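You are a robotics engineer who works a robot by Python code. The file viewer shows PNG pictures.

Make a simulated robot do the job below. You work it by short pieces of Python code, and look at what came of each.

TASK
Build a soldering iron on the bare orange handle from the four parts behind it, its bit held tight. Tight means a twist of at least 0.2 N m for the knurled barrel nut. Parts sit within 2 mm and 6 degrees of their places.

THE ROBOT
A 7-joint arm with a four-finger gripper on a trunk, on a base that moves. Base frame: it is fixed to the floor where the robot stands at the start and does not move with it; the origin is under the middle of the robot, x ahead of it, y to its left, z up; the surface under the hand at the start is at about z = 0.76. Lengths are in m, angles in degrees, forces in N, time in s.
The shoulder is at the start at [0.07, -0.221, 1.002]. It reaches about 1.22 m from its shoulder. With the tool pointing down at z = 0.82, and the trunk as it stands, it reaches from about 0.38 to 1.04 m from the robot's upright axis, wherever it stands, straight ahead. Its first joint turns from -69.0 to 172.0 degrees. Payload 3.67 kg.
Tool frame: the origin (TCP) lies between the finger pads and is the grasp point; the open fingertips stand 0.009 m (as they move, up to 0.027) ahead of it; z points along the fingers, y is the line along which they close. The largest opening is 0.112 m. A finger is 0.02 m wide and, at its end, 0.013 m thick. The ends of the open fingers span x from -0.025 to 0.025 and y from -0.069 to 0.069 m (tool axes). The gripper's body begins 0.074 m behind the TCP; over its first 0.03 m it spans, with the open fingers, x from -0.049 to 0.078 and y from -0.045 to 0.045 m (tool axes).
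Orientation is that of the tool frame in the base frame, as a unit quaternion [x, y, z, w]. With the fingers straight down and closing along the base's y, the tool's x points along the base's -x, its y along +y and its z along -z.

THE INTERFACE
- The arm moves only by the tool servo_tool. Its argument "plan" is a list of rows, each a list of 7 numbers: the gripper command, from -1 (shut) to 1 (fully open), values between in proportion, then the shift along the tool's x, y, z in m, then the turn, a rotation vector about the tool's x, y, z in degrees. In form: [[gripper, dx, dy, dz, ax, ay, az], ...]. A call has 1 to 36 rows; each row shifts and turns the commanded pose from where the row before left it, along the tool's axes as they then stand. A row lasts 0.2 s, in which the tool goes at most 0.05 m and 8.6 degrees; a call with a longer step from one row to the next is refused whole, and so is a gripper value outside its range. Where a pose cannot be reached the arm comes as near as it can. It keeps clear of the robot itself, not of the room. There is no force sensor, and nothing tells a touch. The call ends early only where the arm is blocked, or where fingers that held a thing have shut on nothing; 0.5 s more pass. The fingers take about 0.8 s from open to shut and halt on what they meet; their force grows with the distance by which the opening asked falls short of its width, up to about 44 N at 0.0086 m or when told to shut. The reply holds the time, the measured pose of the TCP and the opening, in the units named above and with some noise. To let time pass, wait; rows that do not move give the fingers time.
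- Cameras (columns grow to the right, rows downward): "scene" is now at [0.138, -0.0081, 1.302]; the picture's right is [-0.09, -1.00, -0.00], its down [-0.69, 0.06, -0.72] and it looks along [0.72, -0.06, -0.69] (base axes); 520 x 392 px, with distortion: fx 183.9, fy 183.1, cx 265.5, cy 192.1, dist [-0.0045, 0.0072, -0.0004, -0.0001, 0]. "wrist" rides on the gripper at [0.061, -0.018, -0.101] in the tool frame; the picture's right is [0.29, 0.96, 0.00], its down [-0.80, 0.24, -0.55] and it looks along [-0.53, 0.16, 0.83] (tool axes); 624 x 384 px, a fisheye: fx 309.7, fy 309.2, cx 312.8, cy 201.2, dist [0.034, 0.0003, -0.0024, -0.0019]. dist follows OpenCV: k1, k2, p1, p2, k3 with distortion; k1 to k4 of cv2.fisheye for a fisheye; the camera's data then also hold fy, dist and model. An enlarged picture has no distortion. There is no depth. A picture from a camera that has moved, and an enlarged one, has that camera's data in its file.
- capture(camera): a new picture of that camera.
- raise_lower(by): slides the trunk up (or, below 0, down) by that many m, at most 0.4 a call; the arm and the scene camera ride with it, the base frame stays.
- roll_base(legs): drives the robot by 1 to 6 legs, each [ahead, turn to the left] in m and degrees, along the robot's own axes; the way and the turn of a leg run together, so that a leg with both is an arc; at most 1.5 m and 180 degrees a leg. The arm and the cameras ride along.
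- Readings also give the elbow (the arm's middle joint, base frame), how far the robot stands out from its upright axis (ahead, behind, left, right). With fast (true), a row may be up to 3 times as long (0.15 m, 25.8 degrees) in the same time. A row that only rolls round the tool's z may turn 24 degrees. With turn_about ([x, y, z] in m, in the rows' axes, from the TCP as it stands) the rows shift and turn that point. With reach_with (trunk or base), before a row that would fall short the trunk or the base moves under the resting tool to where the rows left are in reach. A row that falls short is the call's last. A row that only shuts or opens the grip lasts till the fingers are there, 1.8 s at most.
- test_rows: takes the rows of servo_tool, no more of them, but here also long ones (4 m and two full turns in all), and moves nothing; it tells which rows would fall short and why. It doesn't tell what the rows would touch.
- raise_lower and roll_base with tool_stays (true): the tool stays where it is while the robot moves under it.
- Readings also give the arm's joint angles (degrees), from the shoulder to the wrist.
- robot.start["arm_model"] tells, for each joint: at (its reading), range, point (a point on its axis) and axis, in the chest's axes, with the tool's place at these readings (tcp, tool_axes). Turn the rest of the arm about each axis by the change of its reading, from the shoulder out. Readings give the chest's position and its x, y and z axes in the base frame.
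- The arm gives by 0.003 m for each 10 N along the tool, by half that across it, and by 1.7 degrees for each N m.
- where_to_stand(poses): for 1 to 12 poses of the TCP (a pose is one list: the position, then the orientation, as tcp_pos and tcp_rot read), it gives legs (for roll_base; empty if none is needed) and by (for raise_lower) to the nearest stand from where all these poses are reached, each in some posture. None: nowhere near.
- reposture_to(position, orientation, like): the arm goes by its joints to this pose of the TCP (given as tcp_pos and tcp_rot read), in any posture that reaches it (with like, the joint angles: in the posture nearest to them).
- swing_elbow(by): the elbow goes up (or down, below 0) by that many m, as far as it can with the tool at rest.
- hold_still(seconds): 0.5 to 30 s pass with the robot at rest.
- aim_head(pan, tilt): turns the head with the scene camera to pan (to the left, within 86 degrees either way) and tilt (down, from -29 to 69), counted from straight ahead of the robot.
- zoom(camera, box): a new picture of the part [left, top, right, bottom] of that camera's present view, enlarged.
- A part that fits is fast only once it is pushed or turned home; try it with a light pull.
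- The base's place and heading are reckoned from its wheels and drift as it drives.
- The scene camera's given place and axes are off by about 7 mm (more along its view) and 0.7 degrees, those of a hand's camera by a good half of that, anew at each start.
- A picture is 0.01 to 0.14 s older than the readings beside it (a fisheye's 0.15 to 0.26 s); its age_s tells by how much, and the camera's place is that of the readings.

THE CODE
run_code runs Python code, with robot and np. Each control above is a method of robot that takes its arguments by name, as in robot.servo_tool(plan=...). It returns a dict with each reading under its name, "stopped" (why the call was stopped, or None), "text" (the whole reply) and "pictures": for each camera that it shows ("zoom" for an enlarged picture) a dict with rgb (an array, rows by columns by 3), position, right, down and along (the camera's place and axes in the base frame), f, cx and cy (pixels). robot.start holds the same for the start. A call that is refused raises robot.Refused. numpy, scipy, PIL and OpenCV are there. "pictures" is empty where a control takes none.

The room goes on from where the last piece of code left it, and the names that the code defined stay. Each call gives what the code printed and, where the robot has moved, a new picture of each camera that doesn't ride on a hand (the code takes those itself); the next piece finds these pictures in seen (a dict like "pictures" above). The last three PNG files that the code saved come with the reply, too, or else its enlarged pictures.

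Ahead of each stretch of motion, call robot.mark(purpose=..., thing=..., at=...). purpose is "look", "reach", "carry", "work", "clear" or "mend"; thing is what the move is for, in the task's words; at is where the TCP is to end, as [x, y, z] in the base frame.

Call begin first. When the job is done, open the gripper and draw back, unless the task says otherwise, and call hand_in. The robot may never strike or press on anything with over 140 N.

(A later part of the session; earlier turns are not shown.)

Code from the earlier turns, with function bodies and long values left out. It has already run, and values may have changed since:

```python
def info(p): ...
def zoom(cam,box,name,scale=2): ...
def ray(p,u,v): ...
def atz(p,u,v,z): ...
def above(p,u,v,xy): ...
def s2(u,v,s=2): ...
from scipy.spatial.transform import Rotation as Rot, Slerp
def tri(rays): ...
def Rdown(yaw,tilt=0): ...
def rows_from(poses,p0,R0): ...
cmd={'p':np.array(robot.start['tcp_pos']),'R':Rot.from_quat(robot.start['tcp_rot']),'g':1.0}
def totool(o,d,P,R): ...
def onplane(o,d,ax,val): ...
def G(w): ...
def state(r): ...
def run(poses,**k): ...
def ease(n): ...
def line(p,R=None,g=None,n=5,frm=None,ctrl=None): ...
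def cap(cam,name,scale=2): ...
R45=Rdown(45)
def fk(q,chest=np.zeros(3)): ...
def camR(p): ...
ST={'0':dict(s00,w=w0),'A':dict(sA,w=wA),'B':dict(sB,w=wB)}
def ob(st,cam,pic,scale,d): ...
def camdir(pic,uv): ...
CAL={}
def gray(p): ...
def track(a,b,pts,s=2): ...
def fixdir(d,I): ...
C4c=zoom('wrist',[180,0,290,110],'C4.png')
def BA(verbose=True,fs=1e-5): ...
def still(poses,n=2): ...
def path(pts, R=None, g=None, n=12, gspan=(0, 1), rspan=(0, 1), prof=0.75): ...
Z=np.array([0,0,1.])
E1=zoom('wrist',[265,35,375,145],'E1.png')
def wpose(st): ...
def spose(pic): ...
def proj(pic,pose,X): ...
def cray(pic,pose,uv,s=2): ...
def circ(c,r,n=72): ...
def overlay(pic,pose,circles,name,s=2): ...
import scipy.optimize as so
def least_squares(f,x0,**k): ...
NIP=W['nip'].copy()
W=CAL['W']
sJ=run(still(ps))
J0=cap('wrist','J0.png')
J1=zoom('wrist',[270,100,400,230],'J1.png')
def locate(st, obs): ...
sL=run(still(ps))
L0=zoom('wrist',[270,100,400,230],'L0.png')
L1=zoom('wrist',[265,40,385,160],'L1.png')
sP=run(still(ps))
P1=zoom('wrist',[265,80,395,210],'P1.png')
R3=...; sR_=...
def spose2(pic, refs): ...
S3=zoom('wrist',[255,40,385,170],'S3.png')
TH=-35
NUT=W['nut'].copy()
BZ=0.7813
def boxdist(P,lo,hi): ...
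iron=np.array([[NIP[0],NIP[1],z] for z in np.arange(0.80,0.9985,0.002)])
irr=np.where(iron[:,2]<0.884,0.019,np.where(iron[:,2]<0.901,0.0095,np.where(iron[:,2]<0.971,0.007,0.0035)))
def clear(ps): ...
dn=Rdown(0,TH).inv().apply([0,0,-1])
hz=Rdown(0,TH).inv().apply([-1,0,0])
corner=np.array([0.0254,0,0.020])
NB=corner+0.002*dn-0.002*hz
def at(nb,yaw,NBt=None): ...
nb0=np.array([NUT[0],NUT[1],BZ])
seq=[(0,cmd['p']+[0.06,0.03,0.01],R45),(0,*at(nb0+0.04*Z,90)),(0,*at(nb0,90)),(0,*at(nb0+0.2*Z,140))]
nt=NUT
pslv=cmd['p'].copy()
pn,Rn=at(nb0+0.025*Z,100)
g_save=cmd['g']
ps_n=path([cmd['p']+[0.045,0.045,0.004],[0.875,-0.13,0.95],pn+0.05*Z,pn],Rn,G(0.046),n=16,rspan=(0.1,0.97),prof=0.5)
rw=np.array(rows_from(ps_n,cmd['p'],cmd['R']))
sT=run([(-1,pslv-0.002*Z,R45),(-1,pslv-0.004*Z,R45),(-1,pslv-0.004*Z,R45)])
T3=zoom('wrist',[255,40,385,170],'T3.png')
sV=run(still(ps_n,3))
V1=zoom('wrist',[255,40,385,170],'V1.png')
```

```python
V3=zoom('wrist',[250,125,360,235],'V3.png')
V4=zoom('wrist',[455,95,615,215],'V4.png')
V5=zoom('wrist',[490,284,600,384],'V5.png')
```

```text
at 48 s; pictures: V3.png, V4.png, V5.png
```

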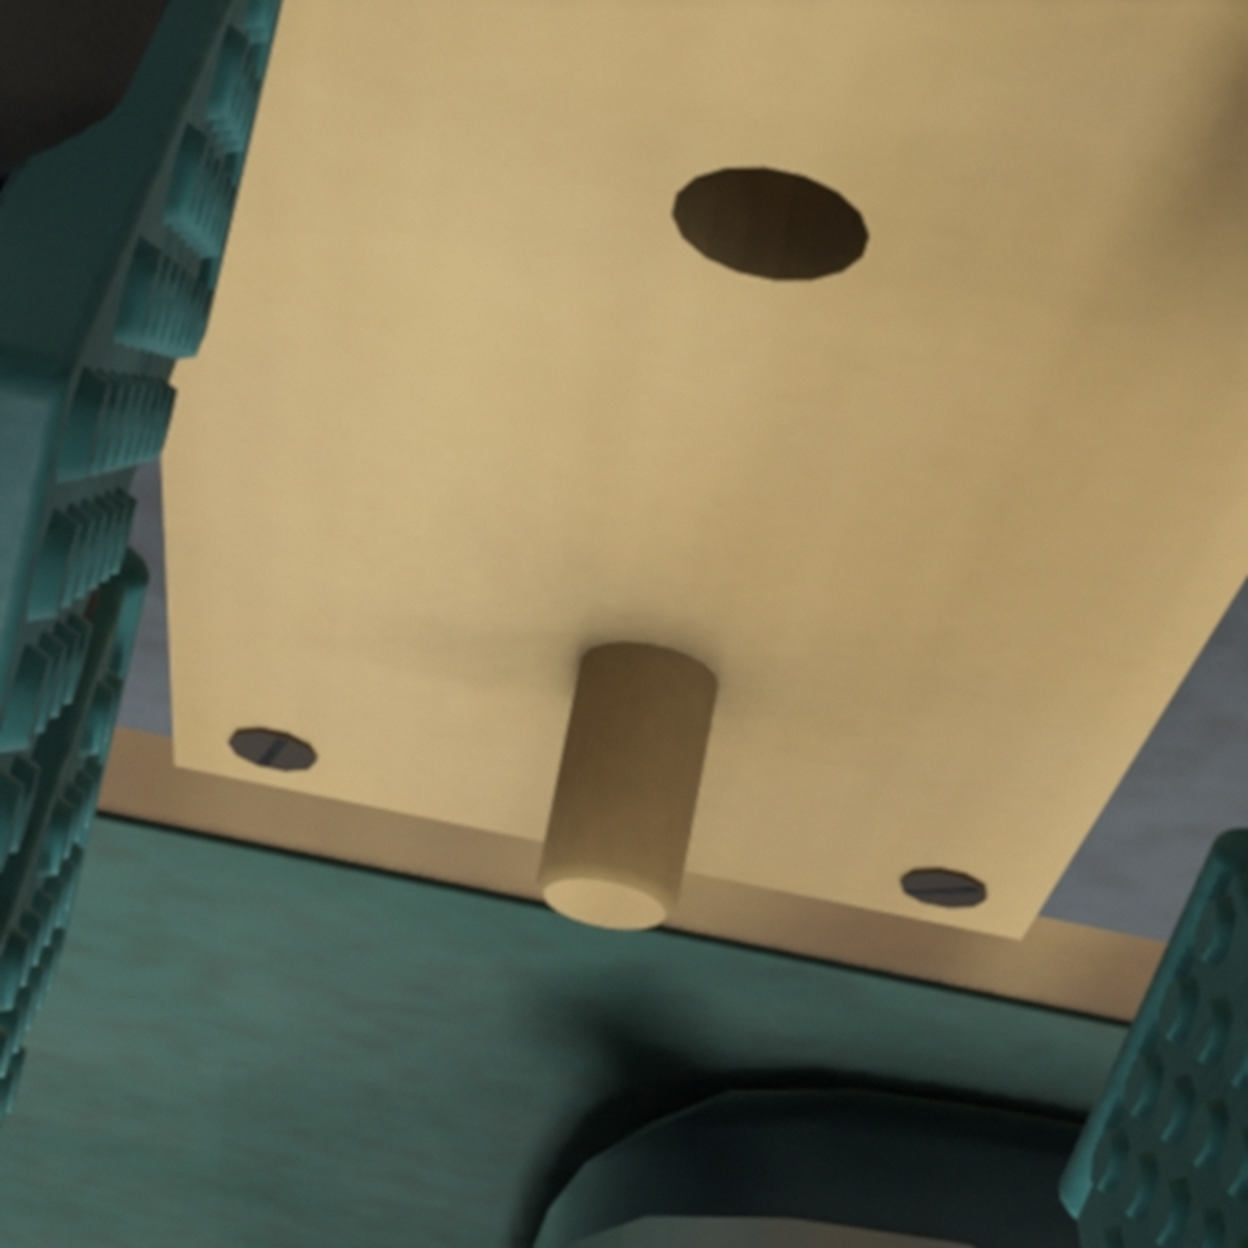

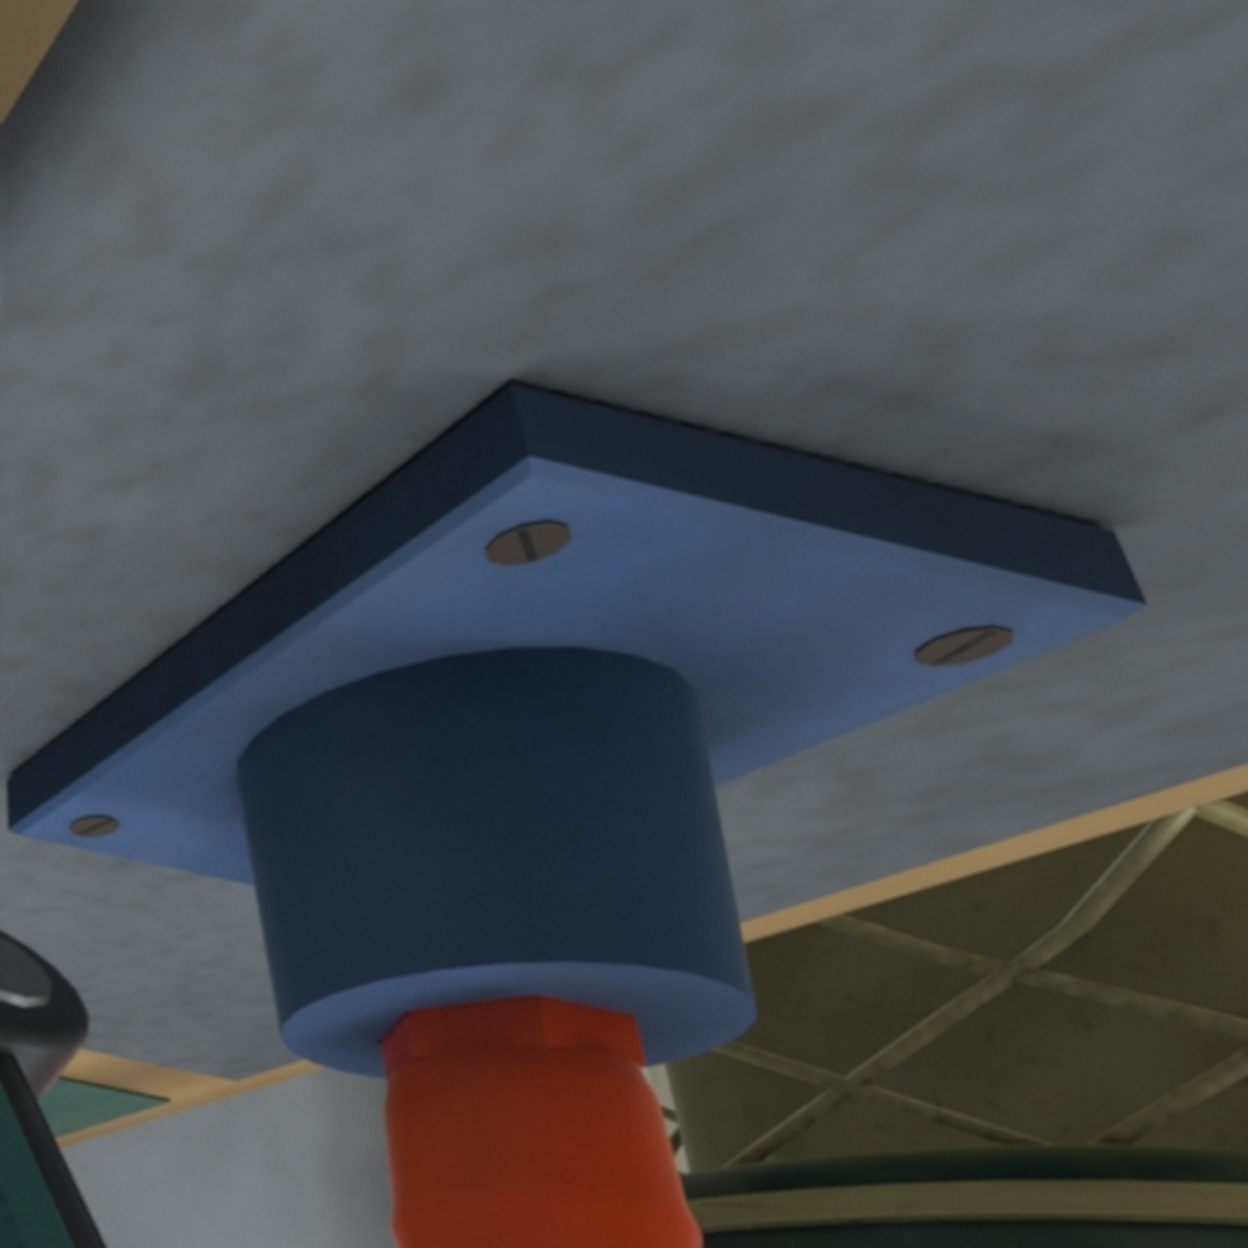

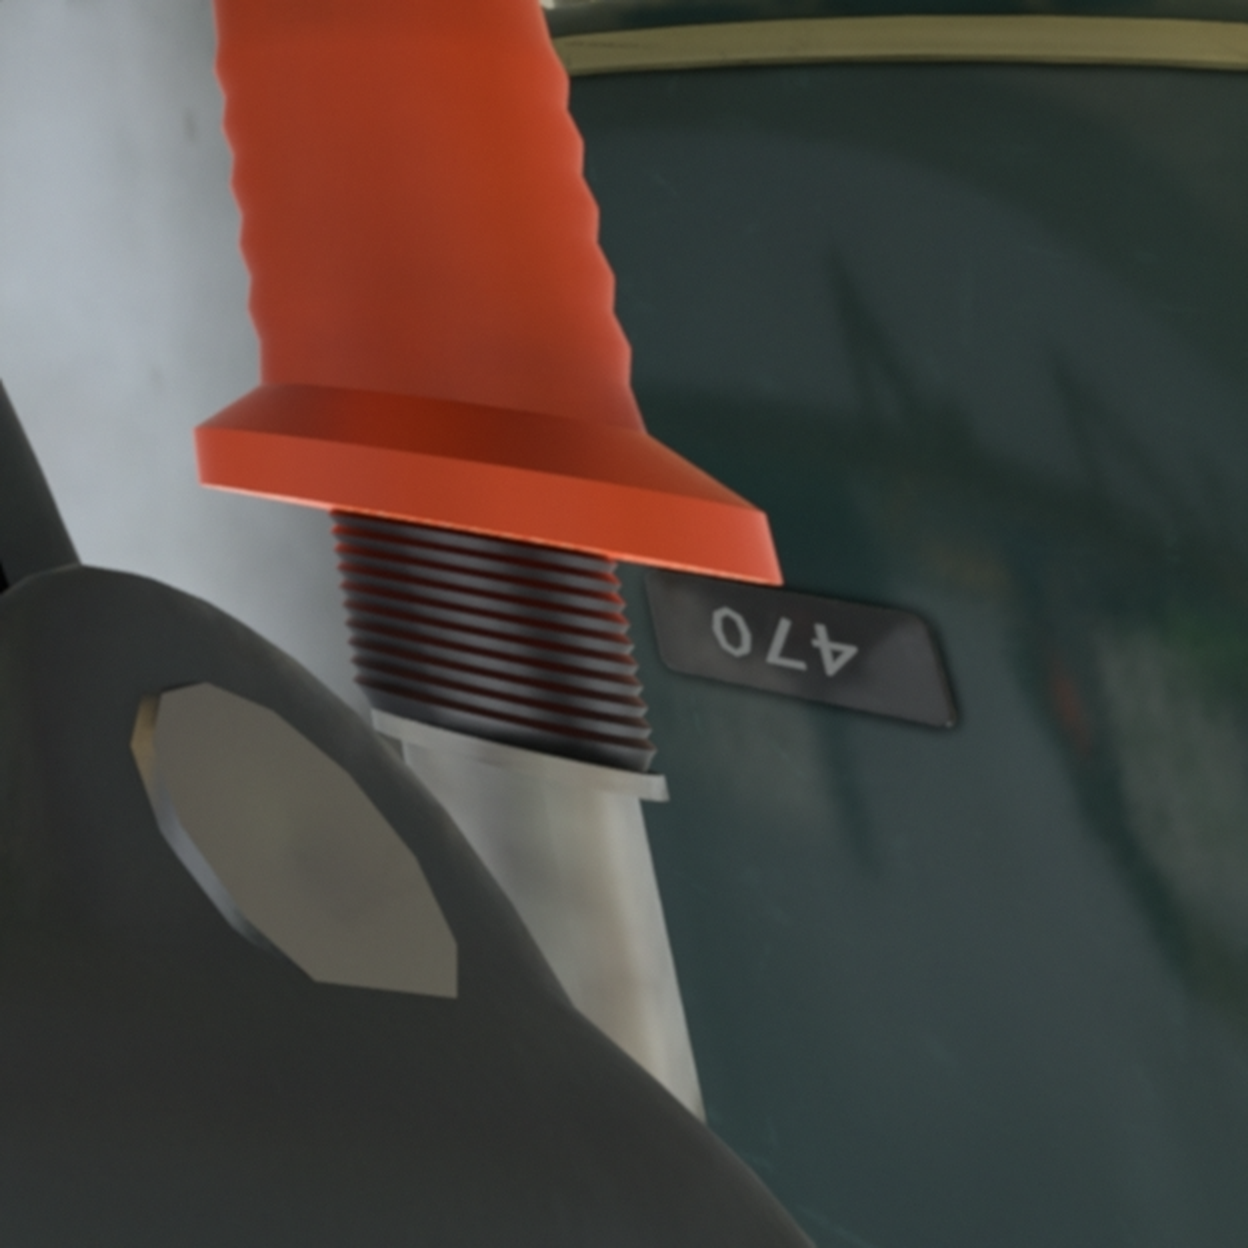

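```python
ST['V']=dict(sV,w=V1);ST['L']=dict(sL,w=L1);ST['R']=dict(sR_,w=R3);ST['P']=dict(sP,w=P1);ST['J']=dict(sJ,w=J1)
ob('V','w',V3,2,{'bBL':(273,749),'bFL':(943.5,887.5),'cBL':(175,767),'cFL':(1022,940)})
ob('V','w',V4,2,{'sBR':(528,542.5),'sFR':(964,646),'sBL':(94,826)})
ob('V','w',V1,2,{'nut':(747,659)})
ob('E','w',E1,2,{'sBR':(149.5,373)})
ob('L','w',L1,2,{'sBR':(131,249),'sFL':(923,397),'nip':(551,593)});ob('L','w',L0,2,{'bFL':(441,934)})
ob('R','w',R3,2,{'sBR':(218,423),'sFL':(862,544),'sFR':(494,102),'nip':(559,664)})
ob('P','w',P1,2,{'slv':(556,919),'bFL':(1149,376),'cBL':(509,1061)})
ob('J','w',J1,2,{'tip':(567,1061),'bsh':(533,637)});ob('J','w',J0,2,{'bFR':(650,99),'bBR':(488,261)})
BA()
W=CAL['W']
p,R=CAL['S']['V'];print('nut in tool',R.inv().apply(W['nut']-p))
```

```text
res B s cBL [-0.32 -0.43 -0.08]
cost 92.06572253366679 cam [ 0.0639 -0.0193 -0.0958] [0.0005 0.0001 0.0008] [-0.0212 -0.249   0.1327] scene [-0.0028 -0.0017  0.0001] [0.0011 0.0006 0.001 ] [-0.2587 -0.1085 -0.0341]
0 [0.5262 0.1111 1.1404] vs cmd [-0.4  0.4  0.5] [-0.1189  0.0068 -0.0072] vs read [-0.4  0.4  0.5] vs cam [ 0.2 -1.  -0.8] vs fk [0.1 0.5 0.5]
A [ 0.68   -0.0404  1.0712] vs cmd [-0.  -0.4  1.2] [-0.006  -0.1659 -0.0348] vs read [-0.   0.1  0.3] vs cam [ 0.1 -0.1 -1.1] vs fk [-0.1 -0.2  0.8]
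B [ 0.8699 -0.0965  0.8929] vs cmd [ 0.9 -0.5  0.9] [-0.1103  0.1383 -0.031 ] vs read [-0.5 -1.1 -0.1] vs cam [ 0.1 -1.2  0.8] vs fk [ 0.5  0.3 -0.2]
C [ 0.856  -0.0953  0.8436] vs cmd [-0.2 -0.3  1.3] [-0.1404  0.1752 -0.0322] vs read [ 0.9  0.1 -0.9] vs cam [0.2 0.  0.6] vs fk [-0.   0.5  0.9]
Aw [ 0.6796 -0.0406  1.0704] vs cmd [-0.4 -0.6  0.4] [ 0.0552 -0.2384 -0.0952] vs read [-0.4 -0.1 -0.5] vs cam [-0.4 -0.3 -2. ] vs fk [-0.4 -0.4  0. ]
Bw [ 0.87   -0.0972  0.8928] vs cmd [ 1.  -1.2  0.8] [-0.1785  0.2617 -0.1311] vs read [-0.4 -1.8 -0.2] vs cam [ 0.3 -1.8  0.9] vs fk [ 0.6 -0.4 -0.3]
Cw [ 0.8559 -0.0956  0.8471] vs cmd [-0.2 -0.6  4.8] [-0.0751  0.2991 -0.0279] vs read [ 0.6 -0.4  3. ] vs cam [ 0.1 -0.6  4.4] vs fk [-0.1 -0.8  4.5]
E [ 0.7314 -0.1639  0.9871] vs cmd [ 0.6 -0.8  1.2] [-0.0011 -0.0403  0.0692] vs read [-0.5 -0.5 -0.2] vs cam [-0.2 -1.1 -0.8] vs fk [-0.1  1.   0.4]
V [ 0.8595 -0.1572  0.8396] vs cmd [-0.5  0.1  0.3] [-0.1979 -0.1452 -0.127 ] vs read [ 0.4  0.7 -0.9] vs cam [-0.3 -0.1 -0.2] vs fk [-0.4  0.2  0.2]
L [ 0.7298 -0.1625  1.0152] vs cmd [-0.3  0.   1. ] [0.1111 0.1608 0.0758] vs read [-0.4  0.9  0.1] vs cam [-0.   0.6  0.4] vs fk [-0.   0.9  1.1]
R [ 0.7301 -0.1644  1.0779] vs cmd [ 0.  -0.4  0.9] [-0.0518  0.0607 -0.0097] vs read [ 0.6 -1.4 -0.3] vs cam [-0.4  1.5  0.4] vs fk [ 0.4  0.3 -0.4]
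P [ 0.839  -0.0384  0.8497] vs cmd [-1.1 -0.7  0.5] [-0.1141 -0.0037  0.0152] vs read [ 0.7 -0.1 -0.4] vs cam [-0.1  0.4  0.7] vs fk [-1.   0.2 -0.2]
J [ 0.8902 -0.211   0.8207] vs cmd [-0.3 -0.7  0.7] [0.0843 0.0661 0.03  ] vs read [0.7 0.2 0.4] vs cam [-0.2  0.4 -0.2] vs fk [-0.8 -1.  -0.7]
bBL [ 0.8482 -0.0153  0.7771]
bBR [ 0.9128 -0.2405  0.7772]
bFL [ 0.7963 -0.0302  0.7771]
bFR [ 0.861  -0.2553  0.7771]
bsh [ 0.8792 -0.2218  0.813 ]
cBL [ 0.8537 -0.0052  0.7768]
cFL [ 0.7863 -0.0245  0.7767]
cFR [ 0.8556 -0.2654  0.7764]
ear [0.7918 0.062  0.7932]
hplug [ 0.8462 -0.1068  0.7803]
htop [ 0.8465 -0.1062  0.8424]
nip [ 0.7198 -0.1738  0.8943]
nut [ 0.8614 -0.1644  0.794 ]
plugE [ 0.7208 -0.1744  0.9131]
sBL [ 0.735  -0.132   0.7732]
sBR [ 0.7549 -0.2012  0.7733]
sFL [ 0.685  -0.1463  0.7732]
sFR [ 0.7048 -0.2156  0.7733]
slv [ 0.8296 -0.0487  0.8475]
tip [ 0.8793 -0.2218  0.8429]
hb [ 0.0264  0.0281 -0.0793]
hm [ 0.0268  0.0304 -0.0238]
hm2 [ 0.0264  0.0234 -0.0238]
hm3 [ 0.0265  0.0155 -0.0249]
ho [ 0.0266  0.069  -0.042 ]
po2 [0.0251 0.0103 0.0246]
nut in tool [ 0.0321 -0.0006  0.0331]
at 48 s; pictures: none, as the robot has not moved
```

```python
NIP=W['nip'].copy();NUT=W['nut'].copy();BZ=0.7766
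iron[:,2]-=0.0046
corner=np.array([0.0251,0,0.0248]);NB=corner+0.0025*dn-0.002*hz
nb0=np.array([NUT[0],NUT[1],BZ]);pn,Rn=at(nb0,100)
t=pn-np.array([-0.0005,0.0001,0.0003])
robot.mark(purpose='reach',thing='knurled barrel nut',at=pn.tolist())
sW=run(still(path([t+0.01*Z,t],Rn,G(0.037),n=4)))
W1=zoom('wrist',[255,75,405,225],'W1.png')
W2=zoom('scene',[266,146,306,176],'W2.png')
```

```text
t 49.5 stopped None tcp [ 0.8596 -0.1595  0.8157] err mm [-1.5  0.8  2.2] rot err [-0.12 -0.21 -0.19] open 0.0385 q [106.2, 39.5, 62.6, 79.8, -39.4, -64.0, -76.9] chest [0.0002, -0.0002, 1.0019]
at 50 s; pictures: scene, W1.png, W2.png
```

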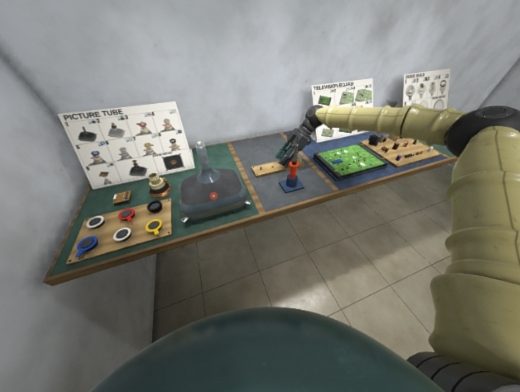

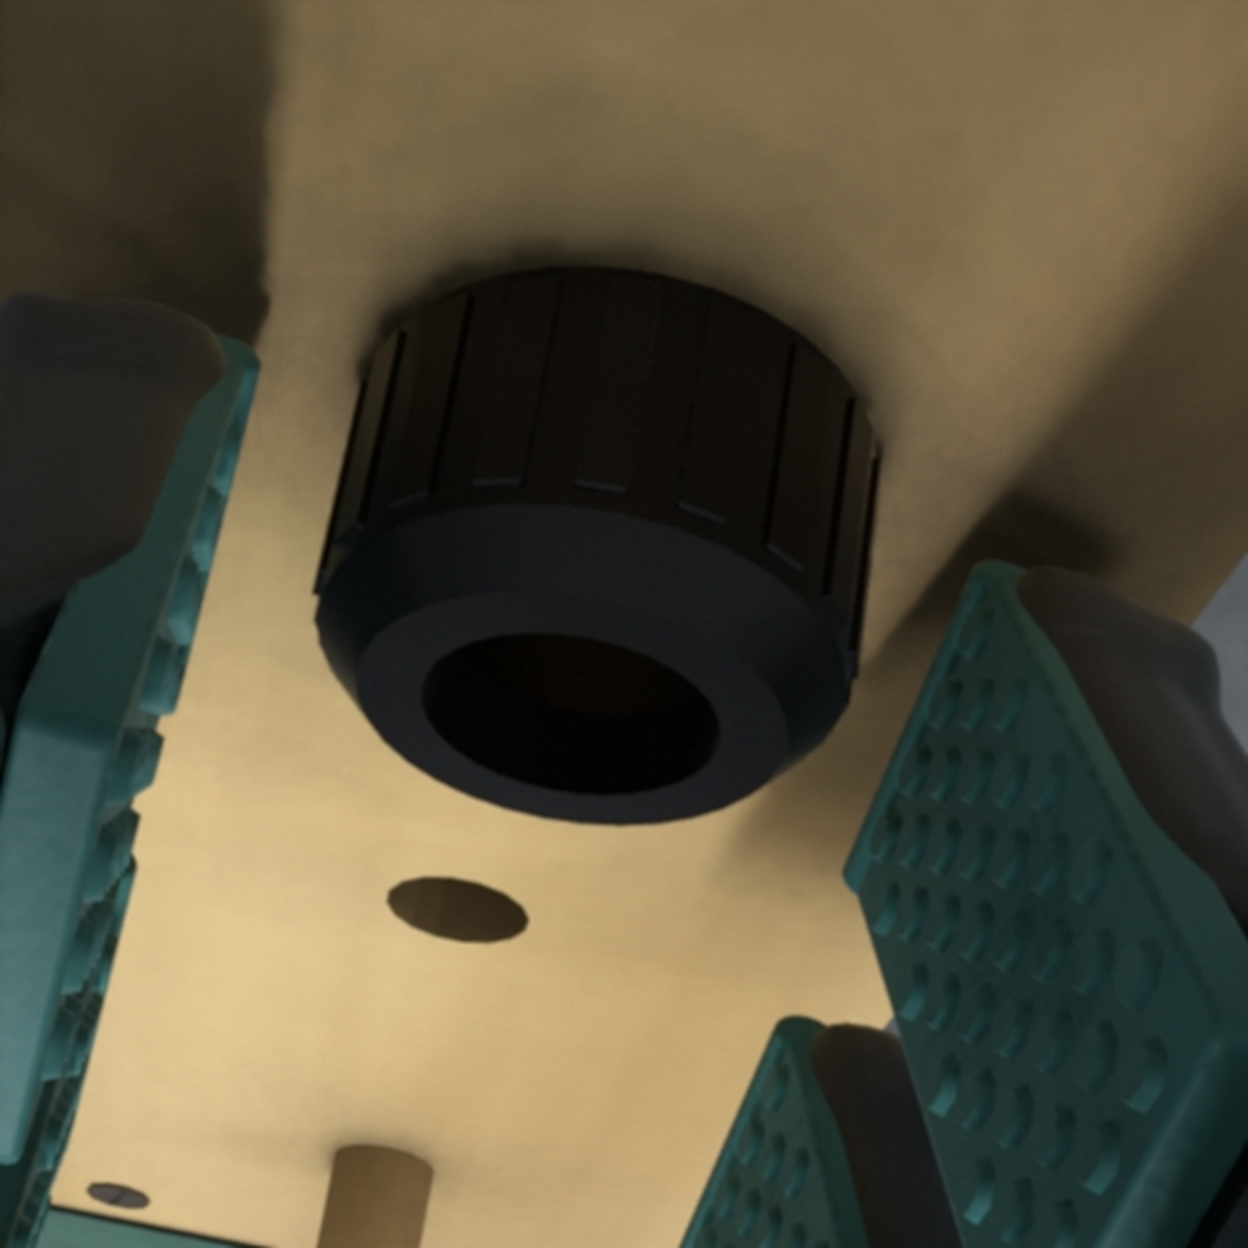

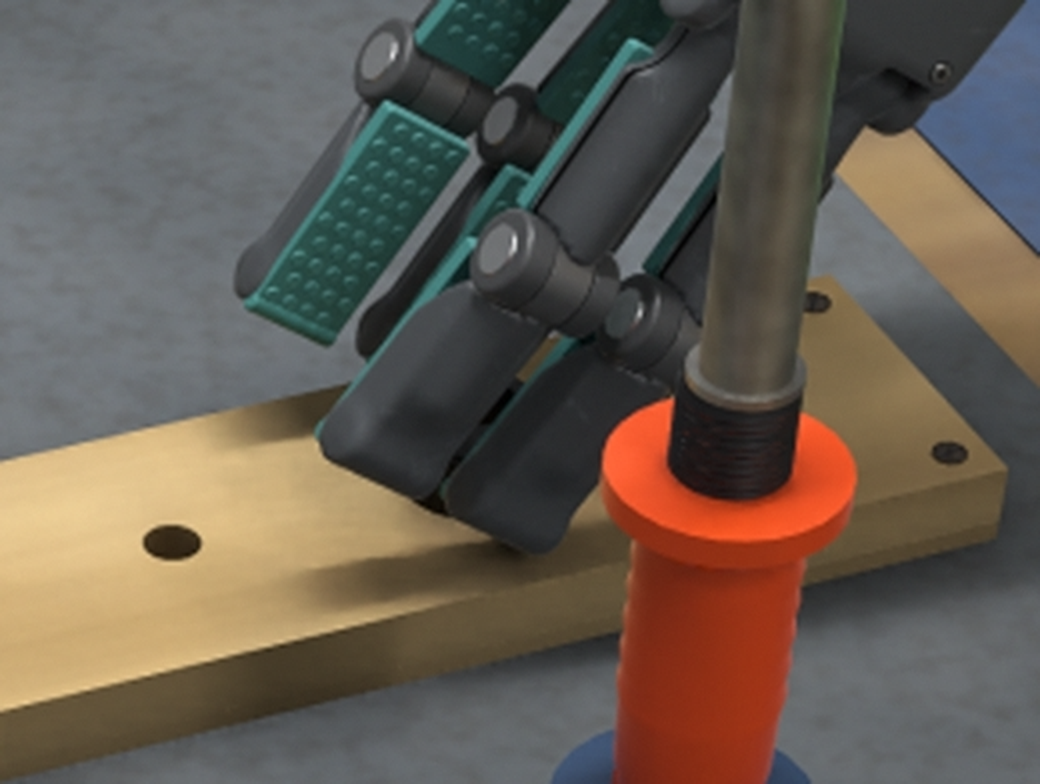

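```python
hole=onplane(*cray(V3,wpose('V'),(770.5,224)),2,BZ)
pW=locate(sW,[(W1,(569,719),'nut'),(W1,(458,909),hole),(W1,(118,1195),'bBL')])
nbt=pW[1].inv().apply(nb0-pW[0]);print('nut bottom in tool',nbt,'wanted',NB,'diff dn,hz,y',(nbt-NB)@dn,(nbt-NB)@hz,nbt[1])
def carry_nut(y1,n=20,zb=1.002):
    ph,Rh=at([NIP[0],NIP[1],zb],y1)
    return path([cmd['p']+0.04*Z,cmd['p']+0.25*Z,ph+0.03*Z,ph],Rh,n=n,rspan=(0.04,1.0),prof=0.5)
for y1 in (205,195,180):
    ps=carry_nut(y1);rw=np.array(rows_from(ps,cmd['p'],cmd['R']))
    s=ps[1::2]+[(0,*at([NIP[0],NIP[1],0.89],y1))]+[(0,*at([NIP[0],NIP[1],0.888],y)) for y in range(y1-15,-150,-15)]
    print(y1,np.linalg.norm(rw[:,4:],axis=1).max(),robot.test_rows(plan=rows_from(s,cmd['p'],cmd['R']))['text'])
print(np.c_[np.array([q[1]+q[2].apply(NB) for q in ps]),clear(ps)])
print(clear([(G(0.027),*at([NIP[0],NIP[1],0.882],100))]))
```

```text
located [ 0.8603 -0.1602  0.814 ] vs cmd [-0.81  0.02  0.54] [-0.1  -0.21 -0.16] cost 3.2
nut bottom in tool [ 0.0249 -0.0002  0.0283] wanted [0.0249 0.     0.028 ] diff dn,hz,y 0.00024835832998832997 -0.00011194768283064266 -0.0002070787618074257
205 7.0118799034438135 would fall short: row 26 (row 26: the arm would meet the robot's body; short by 0.001 m and 7.0 degrees; another posture of the arm reaches the last pose; with reach_with the robot looks for a place from which the rows are in reach)
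195 6.344081817401547 every row is in reach
180 5.34238468833815 every row is in reach
[[  0.8619  -0.1645   0.7869  84.     142.      79.     141.    ]
 [  0.862   -0.1645   0.7998  89.     144.      79.     141.    ]
 [  0.8623  -0.1644   0.8149  92.     150.      77.     139.    ]
 [  0.8626  -0.1644   0.8321  93.     157.      76.     138.    ]
 [  0.8628  -0.1642   0.8512  95.     167.      73.     135.    ]
 [  0.8632  -0.1641   0.8719 100.     172.      74.     134.    ]
 [  0.8635  -0.1639   0.894  105.     178.      80.     136.    ]
 [  0.8638  -0.1637   0.9172 116.     185.      79.     137.    ]
 [  0.8634  -0.1635   0.941  130.     192.      77.     132.    ]
 [  0.8604  -0.1635   0.965  145.     199.      77.     129.    ]
 [  0.8534  -0.1639   0.9881 159.     204.      75.     120.    ]
 [  0.8409  -0.1647   1.0081 169.     205.      74.     111.    ]
 [  0.8228  -0.1661   1.022  173.     200.      73.     100.    ]
 [  0.802   -0.1677   1.0283 170.     189.      69.      87.    ]
 [  0.7815  -0.1693   1.0294 161.     176.      60.      72.    ]
 [  0.7626  -0.1707   1.0287 151.     163.      50.      58.    ]
 [  0.7457  -0.172    1.0261 140.     151.      41.      45.    ]
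 [  0.7317  -0.1731   1.0209 128.     139.      31.      33.    ]
 [  0.7224  -0.1737   1.0122 115.     126.      23.      23.    ]
 [  0.7198  -0.1738   1.002  106.     117.      17.      17.    ]]
[[ 7. 62. -5. -5.]]
at 50 s; pictures: scene
```

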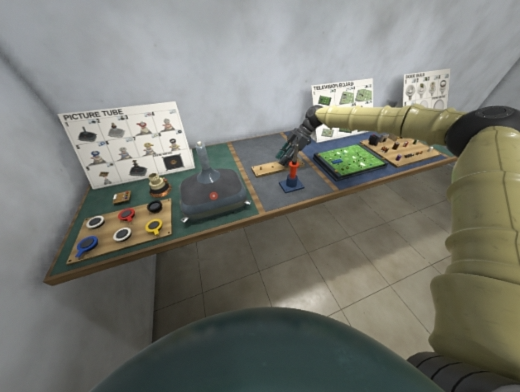

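```python
sX=run(still([(G(0.031),cmd['p'],cmd['R']),(-1,cmd['p'],cmd['R'])],3))
X1=zoom('wrist',[255,75,405,225],'X1.png')
tk=track(W1,X1,[(620,822),(600,270),(458,909)]);print(tk)
if 0.023<sX['open']<0.03 and np.abs(tk).max()<8:
    ps=carry_nut(195,n=19)
    robot.mark(purpose='carry',thing='knurled barrel nut',at=at([NIP[0],NIP[1],0.889],195)[0].tolist())
    sY=run(still(ps,3))
    Y0=cap('wrist','Y0.png')
    Y1=zoom('wrist',[255,75,405,225],'Y1.png')
    Y2=zoom('scene',[275,122,331,166],'Y2.png')
```

```text
t 51.1 stopped None tcp [ 0.8616 -0.1606  0.8138] err mm [ 0.5 -0.3  0.3] rot err [-0.05 -0.13 -0.17] open 0.0268 q [106.1, 39.5, 62.6, 79.7, -39.4, -64.0, -77.0] chest [0.0002, -0.0002, 1.0019]
[[3.5518 2.7707]
 [1.1414 5.2239]
 [3.8704 1.6004]]
t 55.6 stopped None tcp [ 0.7165 -0.1752  1.0393] err mm [ 0.9 -0.3  0.1] rot err [-0.01 -0.14 -0.17] open 0.0268 q [127.1, 27.8, 55.4, 82.0, -39.5, -112.9, -151.3] chest [0.0004, -0.0003, 1.0016]
at 56 s; pictures: scene, Y0.png, Y1.png, Y2.png
```

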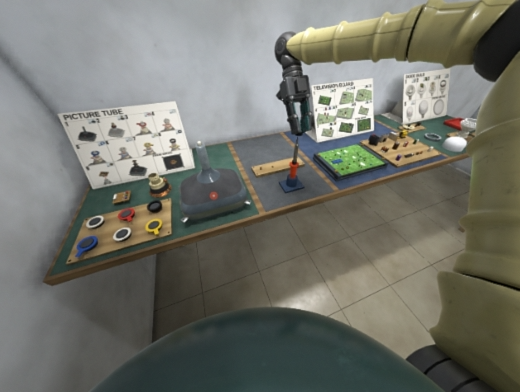

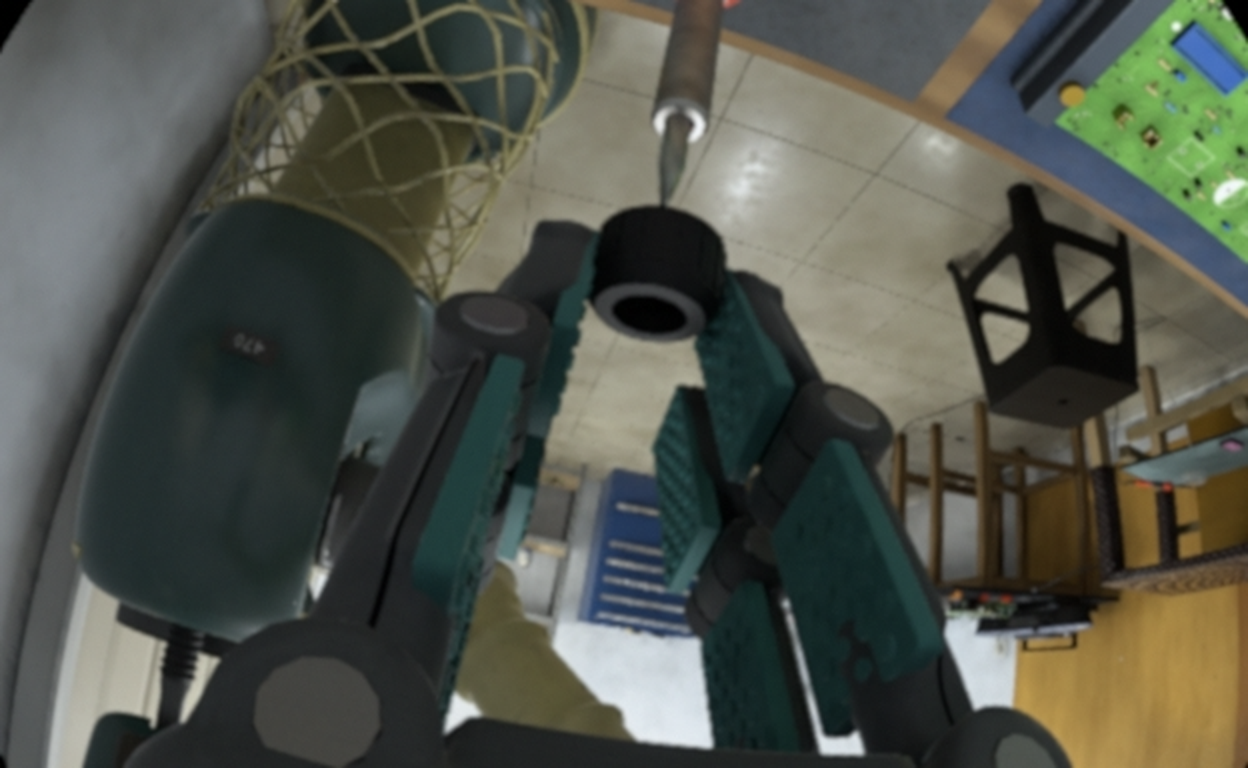

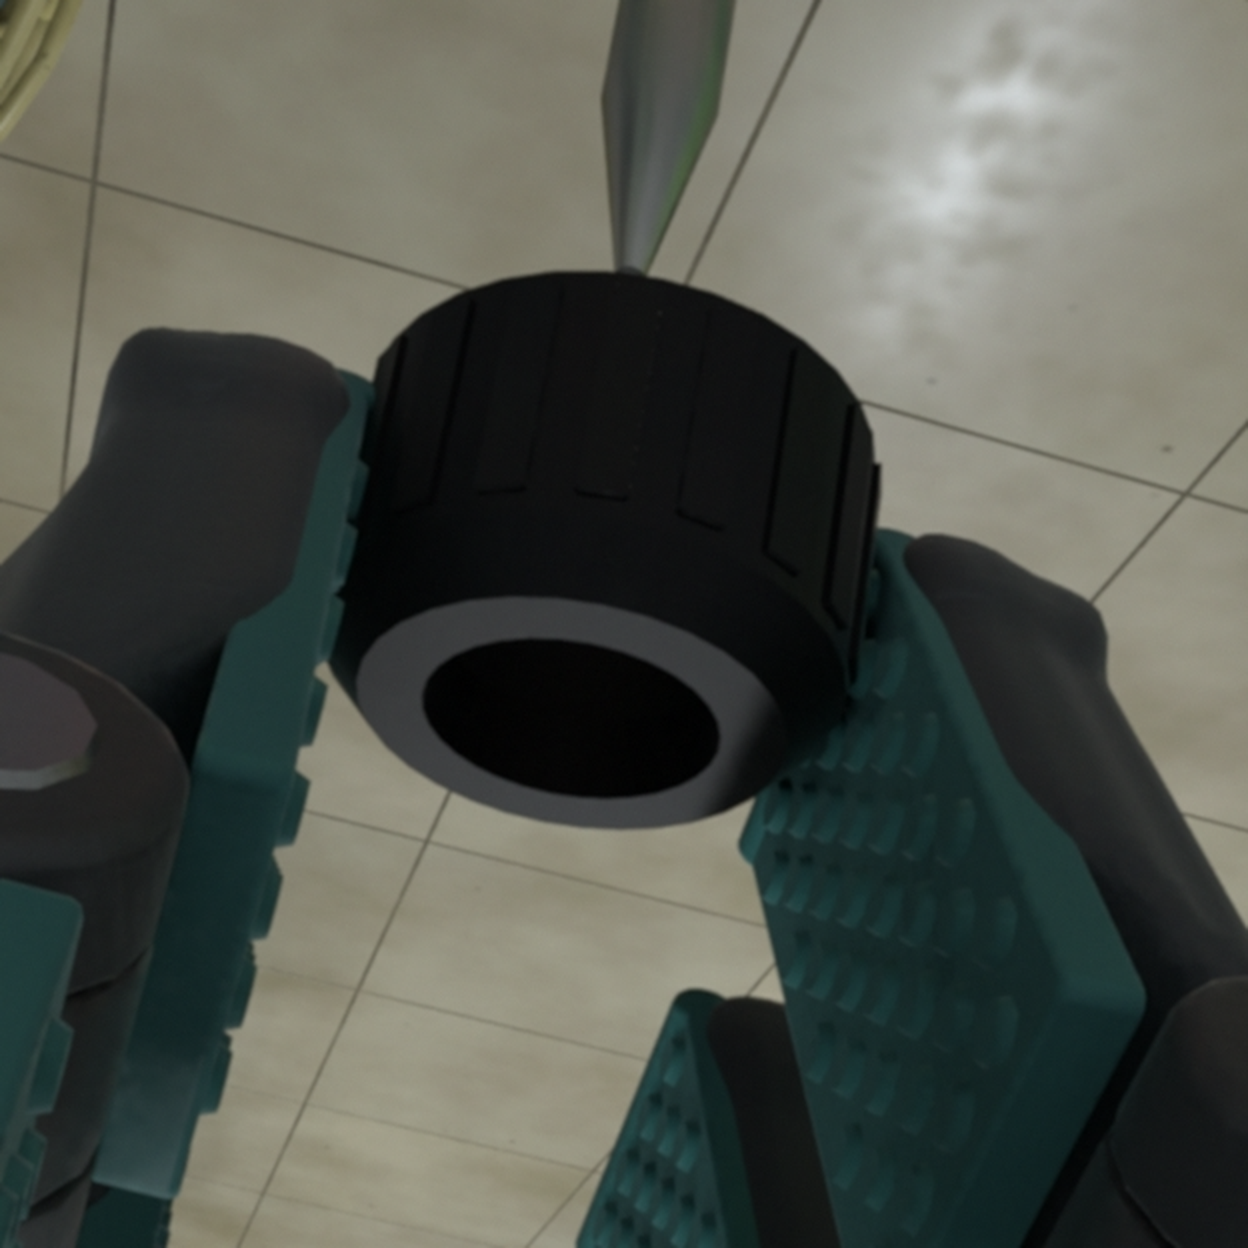

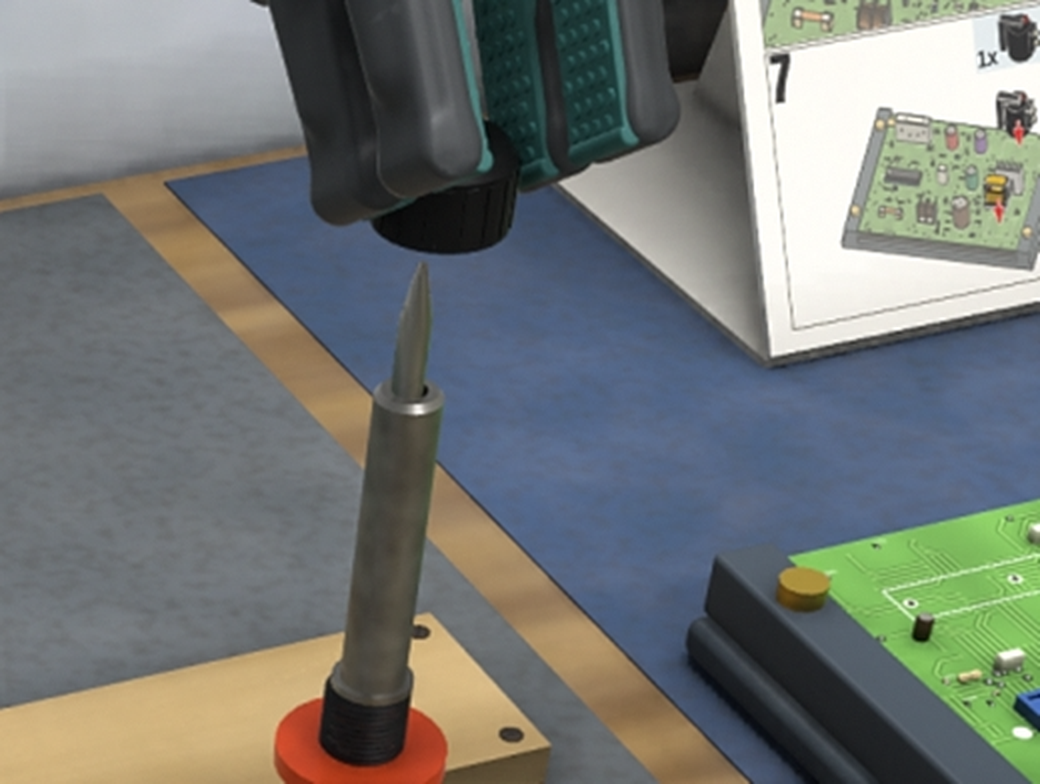

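```python
Y3=zoom('wrist',[285,20,389,124],'Y3.png')
Y4=zoom('scene',[283,126,315,150],'Y4.png')
Y5=zoom('scene',[265,85,335,137],'Y5.png')
print(track(X1,Y1,[(620,826),(600,275),(430,700),(715,740)]))
```

```text
[[-384.0249  -40.3044]
 [  77.0154   29.013 ]
 [   3.2426    0.0499]
 [  -1.4889   -0.8416]]
at 56 s; pictures: Y3.png, Y4.png, Y5.png
```

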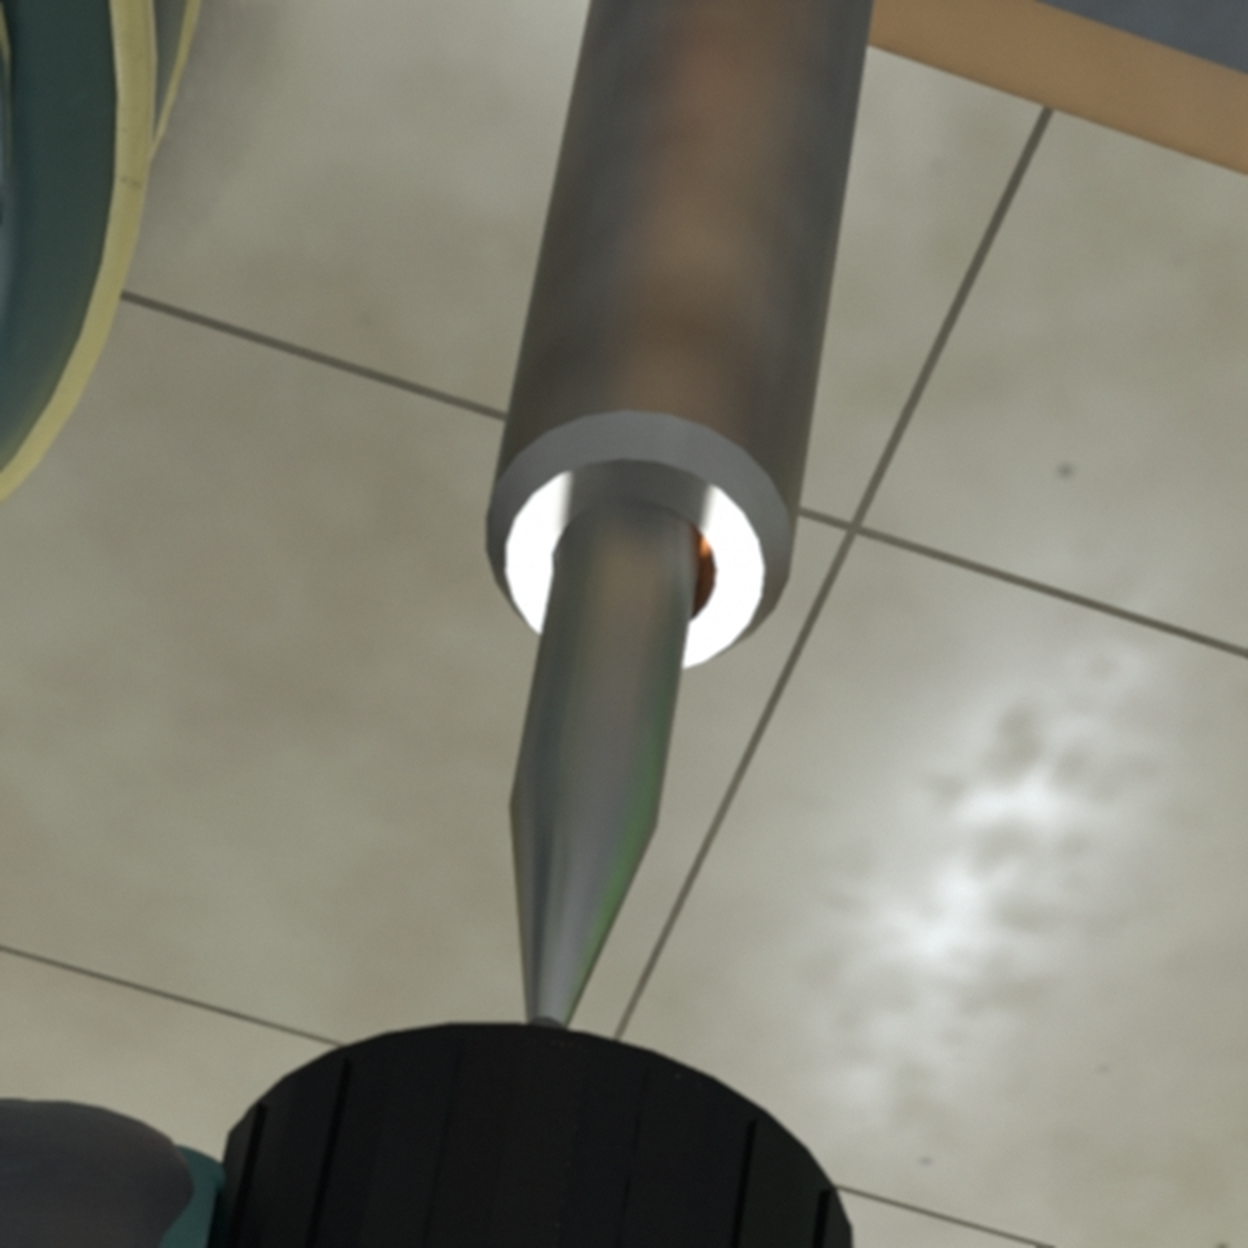

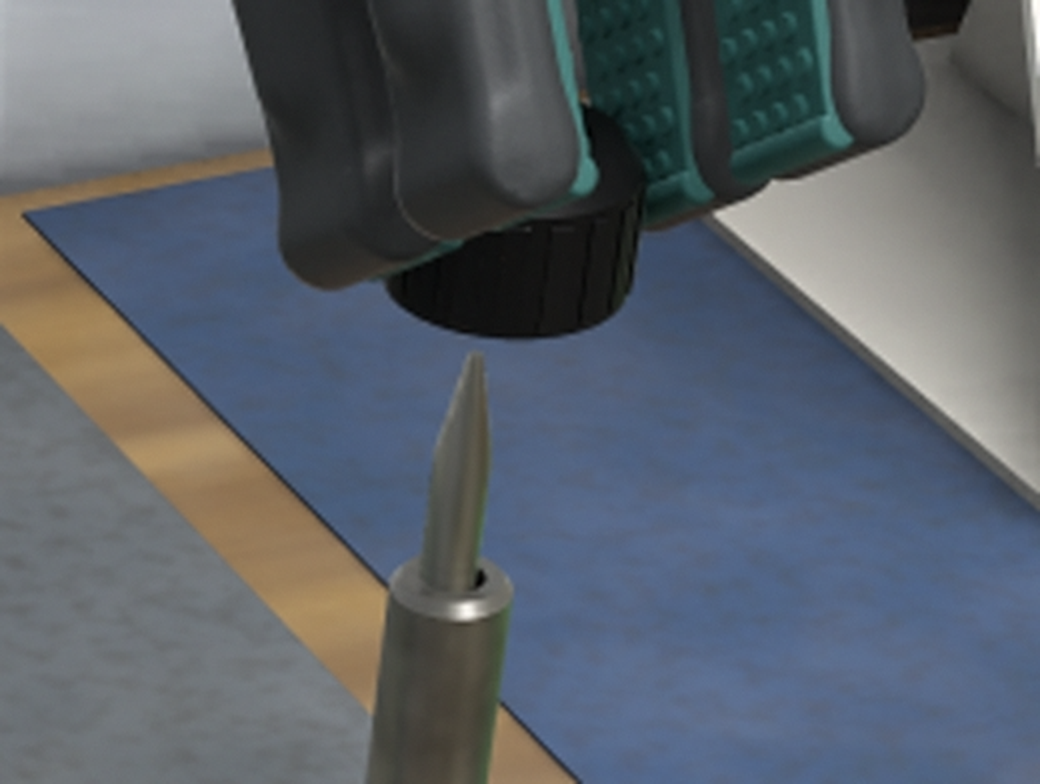

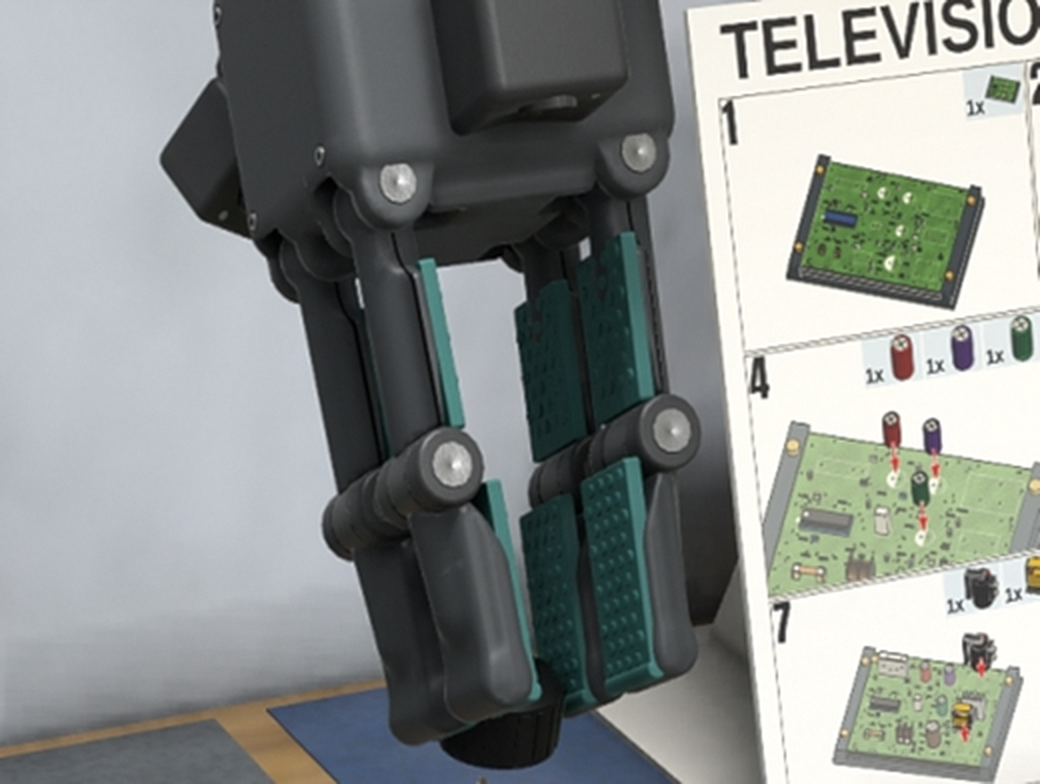

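```python
I0=(np.zeros(3),Rot.identity())
o,d=cray(Y1,wpose(I0),(571,724));nt0=nbt-0.0174*dn
ntT=o+d*np.dot(nt0-o,d);nbT=ntT+0.0174*dn;print('nut top in tool',ntT,nt0,'bottom',nbT)
spY=spose2(Y2,[('bFR',(510,735))]);print(spY[0]-spose(Y2)[0])
def perp(r,X): return np.cross(X-r[0],r[1])
def res(x):
    p=sY['p']+x[:3];R=Rot.from_rotvec(x[3:6])*sY['R'];wp=wpose((p,R));S=x[6:9];Tp=x[9:12]
    out=[x[:3]/0.0008,x[3:6]/np.radians(.12),perp(cray(Y3,wp,(635,571)),S)/.0001,perp(cray(Y3,wp,(547,1029)),Tp)/.00015,
         perp(cray(Y4,spY,(452,580)),S)/.0002,perp(cray(Y4,spY,(476,354)),Tp)/.0002,
         perp(cray(Y5,spY,(398,182)),p+R.apply(CAL['T']['hb']*[-1,-1,1]))/.0004,perp(cray(Y5,spY,(638,152)),p+R.apply(CAL['T']['hb']*[-1,1,1]))/.0004]
    nb=p+R.apply(nbT)
    for uv in [(387,285),(420,319),(470,335),(520,339),(570,333),(610,316),(632,288)]:
        out.append([(np.linalg.norm(onplane(*cray(Y4,spY,uv),2,nb[2])-nb)-0.0135)/.0003])
    return np.concatenate(out)
s=so.least_squares(res,np.r_[np.zeros(6),NIP+0.071*Z,NIP+0.099*Z],method='lm');x=s.x
pY=(sY['p']+x[:3],Rot.from_rotvec(x[3:6])*sY['R']);nb=pY[0]+pY[1].apply(nbT)
print(s.cost,'vs cmd',pY[0]-cmd['p'],'sleeve top',x[6:9],'tip',x[9:12],'nut bottom',nb,'NIP',NIP)
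STOP=x[6:9].copy()
cs=[(nb,0.0135),(nb+0.0174*Z,0.0075),(STOP,0.006),(x[9:12],0.001)]
overlay(Y4,spY,cs,'o1.png');overlay(Y1,wpose(pY),cs,'o2.png')
```

```text
nut top in tool [ 0.0147 -0.0001  0.0139] [ 0.015  -0.0002  0.014 ] bottom [ 0.0247 -0.0001  0.0281]
[ 0.0001 -0.0004  0.0003]
13.95334303656122 vs cmd [-0.0005 -0.0021  0.0006] sleeve top [ 0.7197 -0.175   0.9654] tip [ 0.7204 -0.1744  0.9932] nut bottom [ 0.7191 -0.176   1.0026] NIP [ 0.7198 -0.1738  0.8943]
at 56 s; pictures: o1.png, o2.png
```

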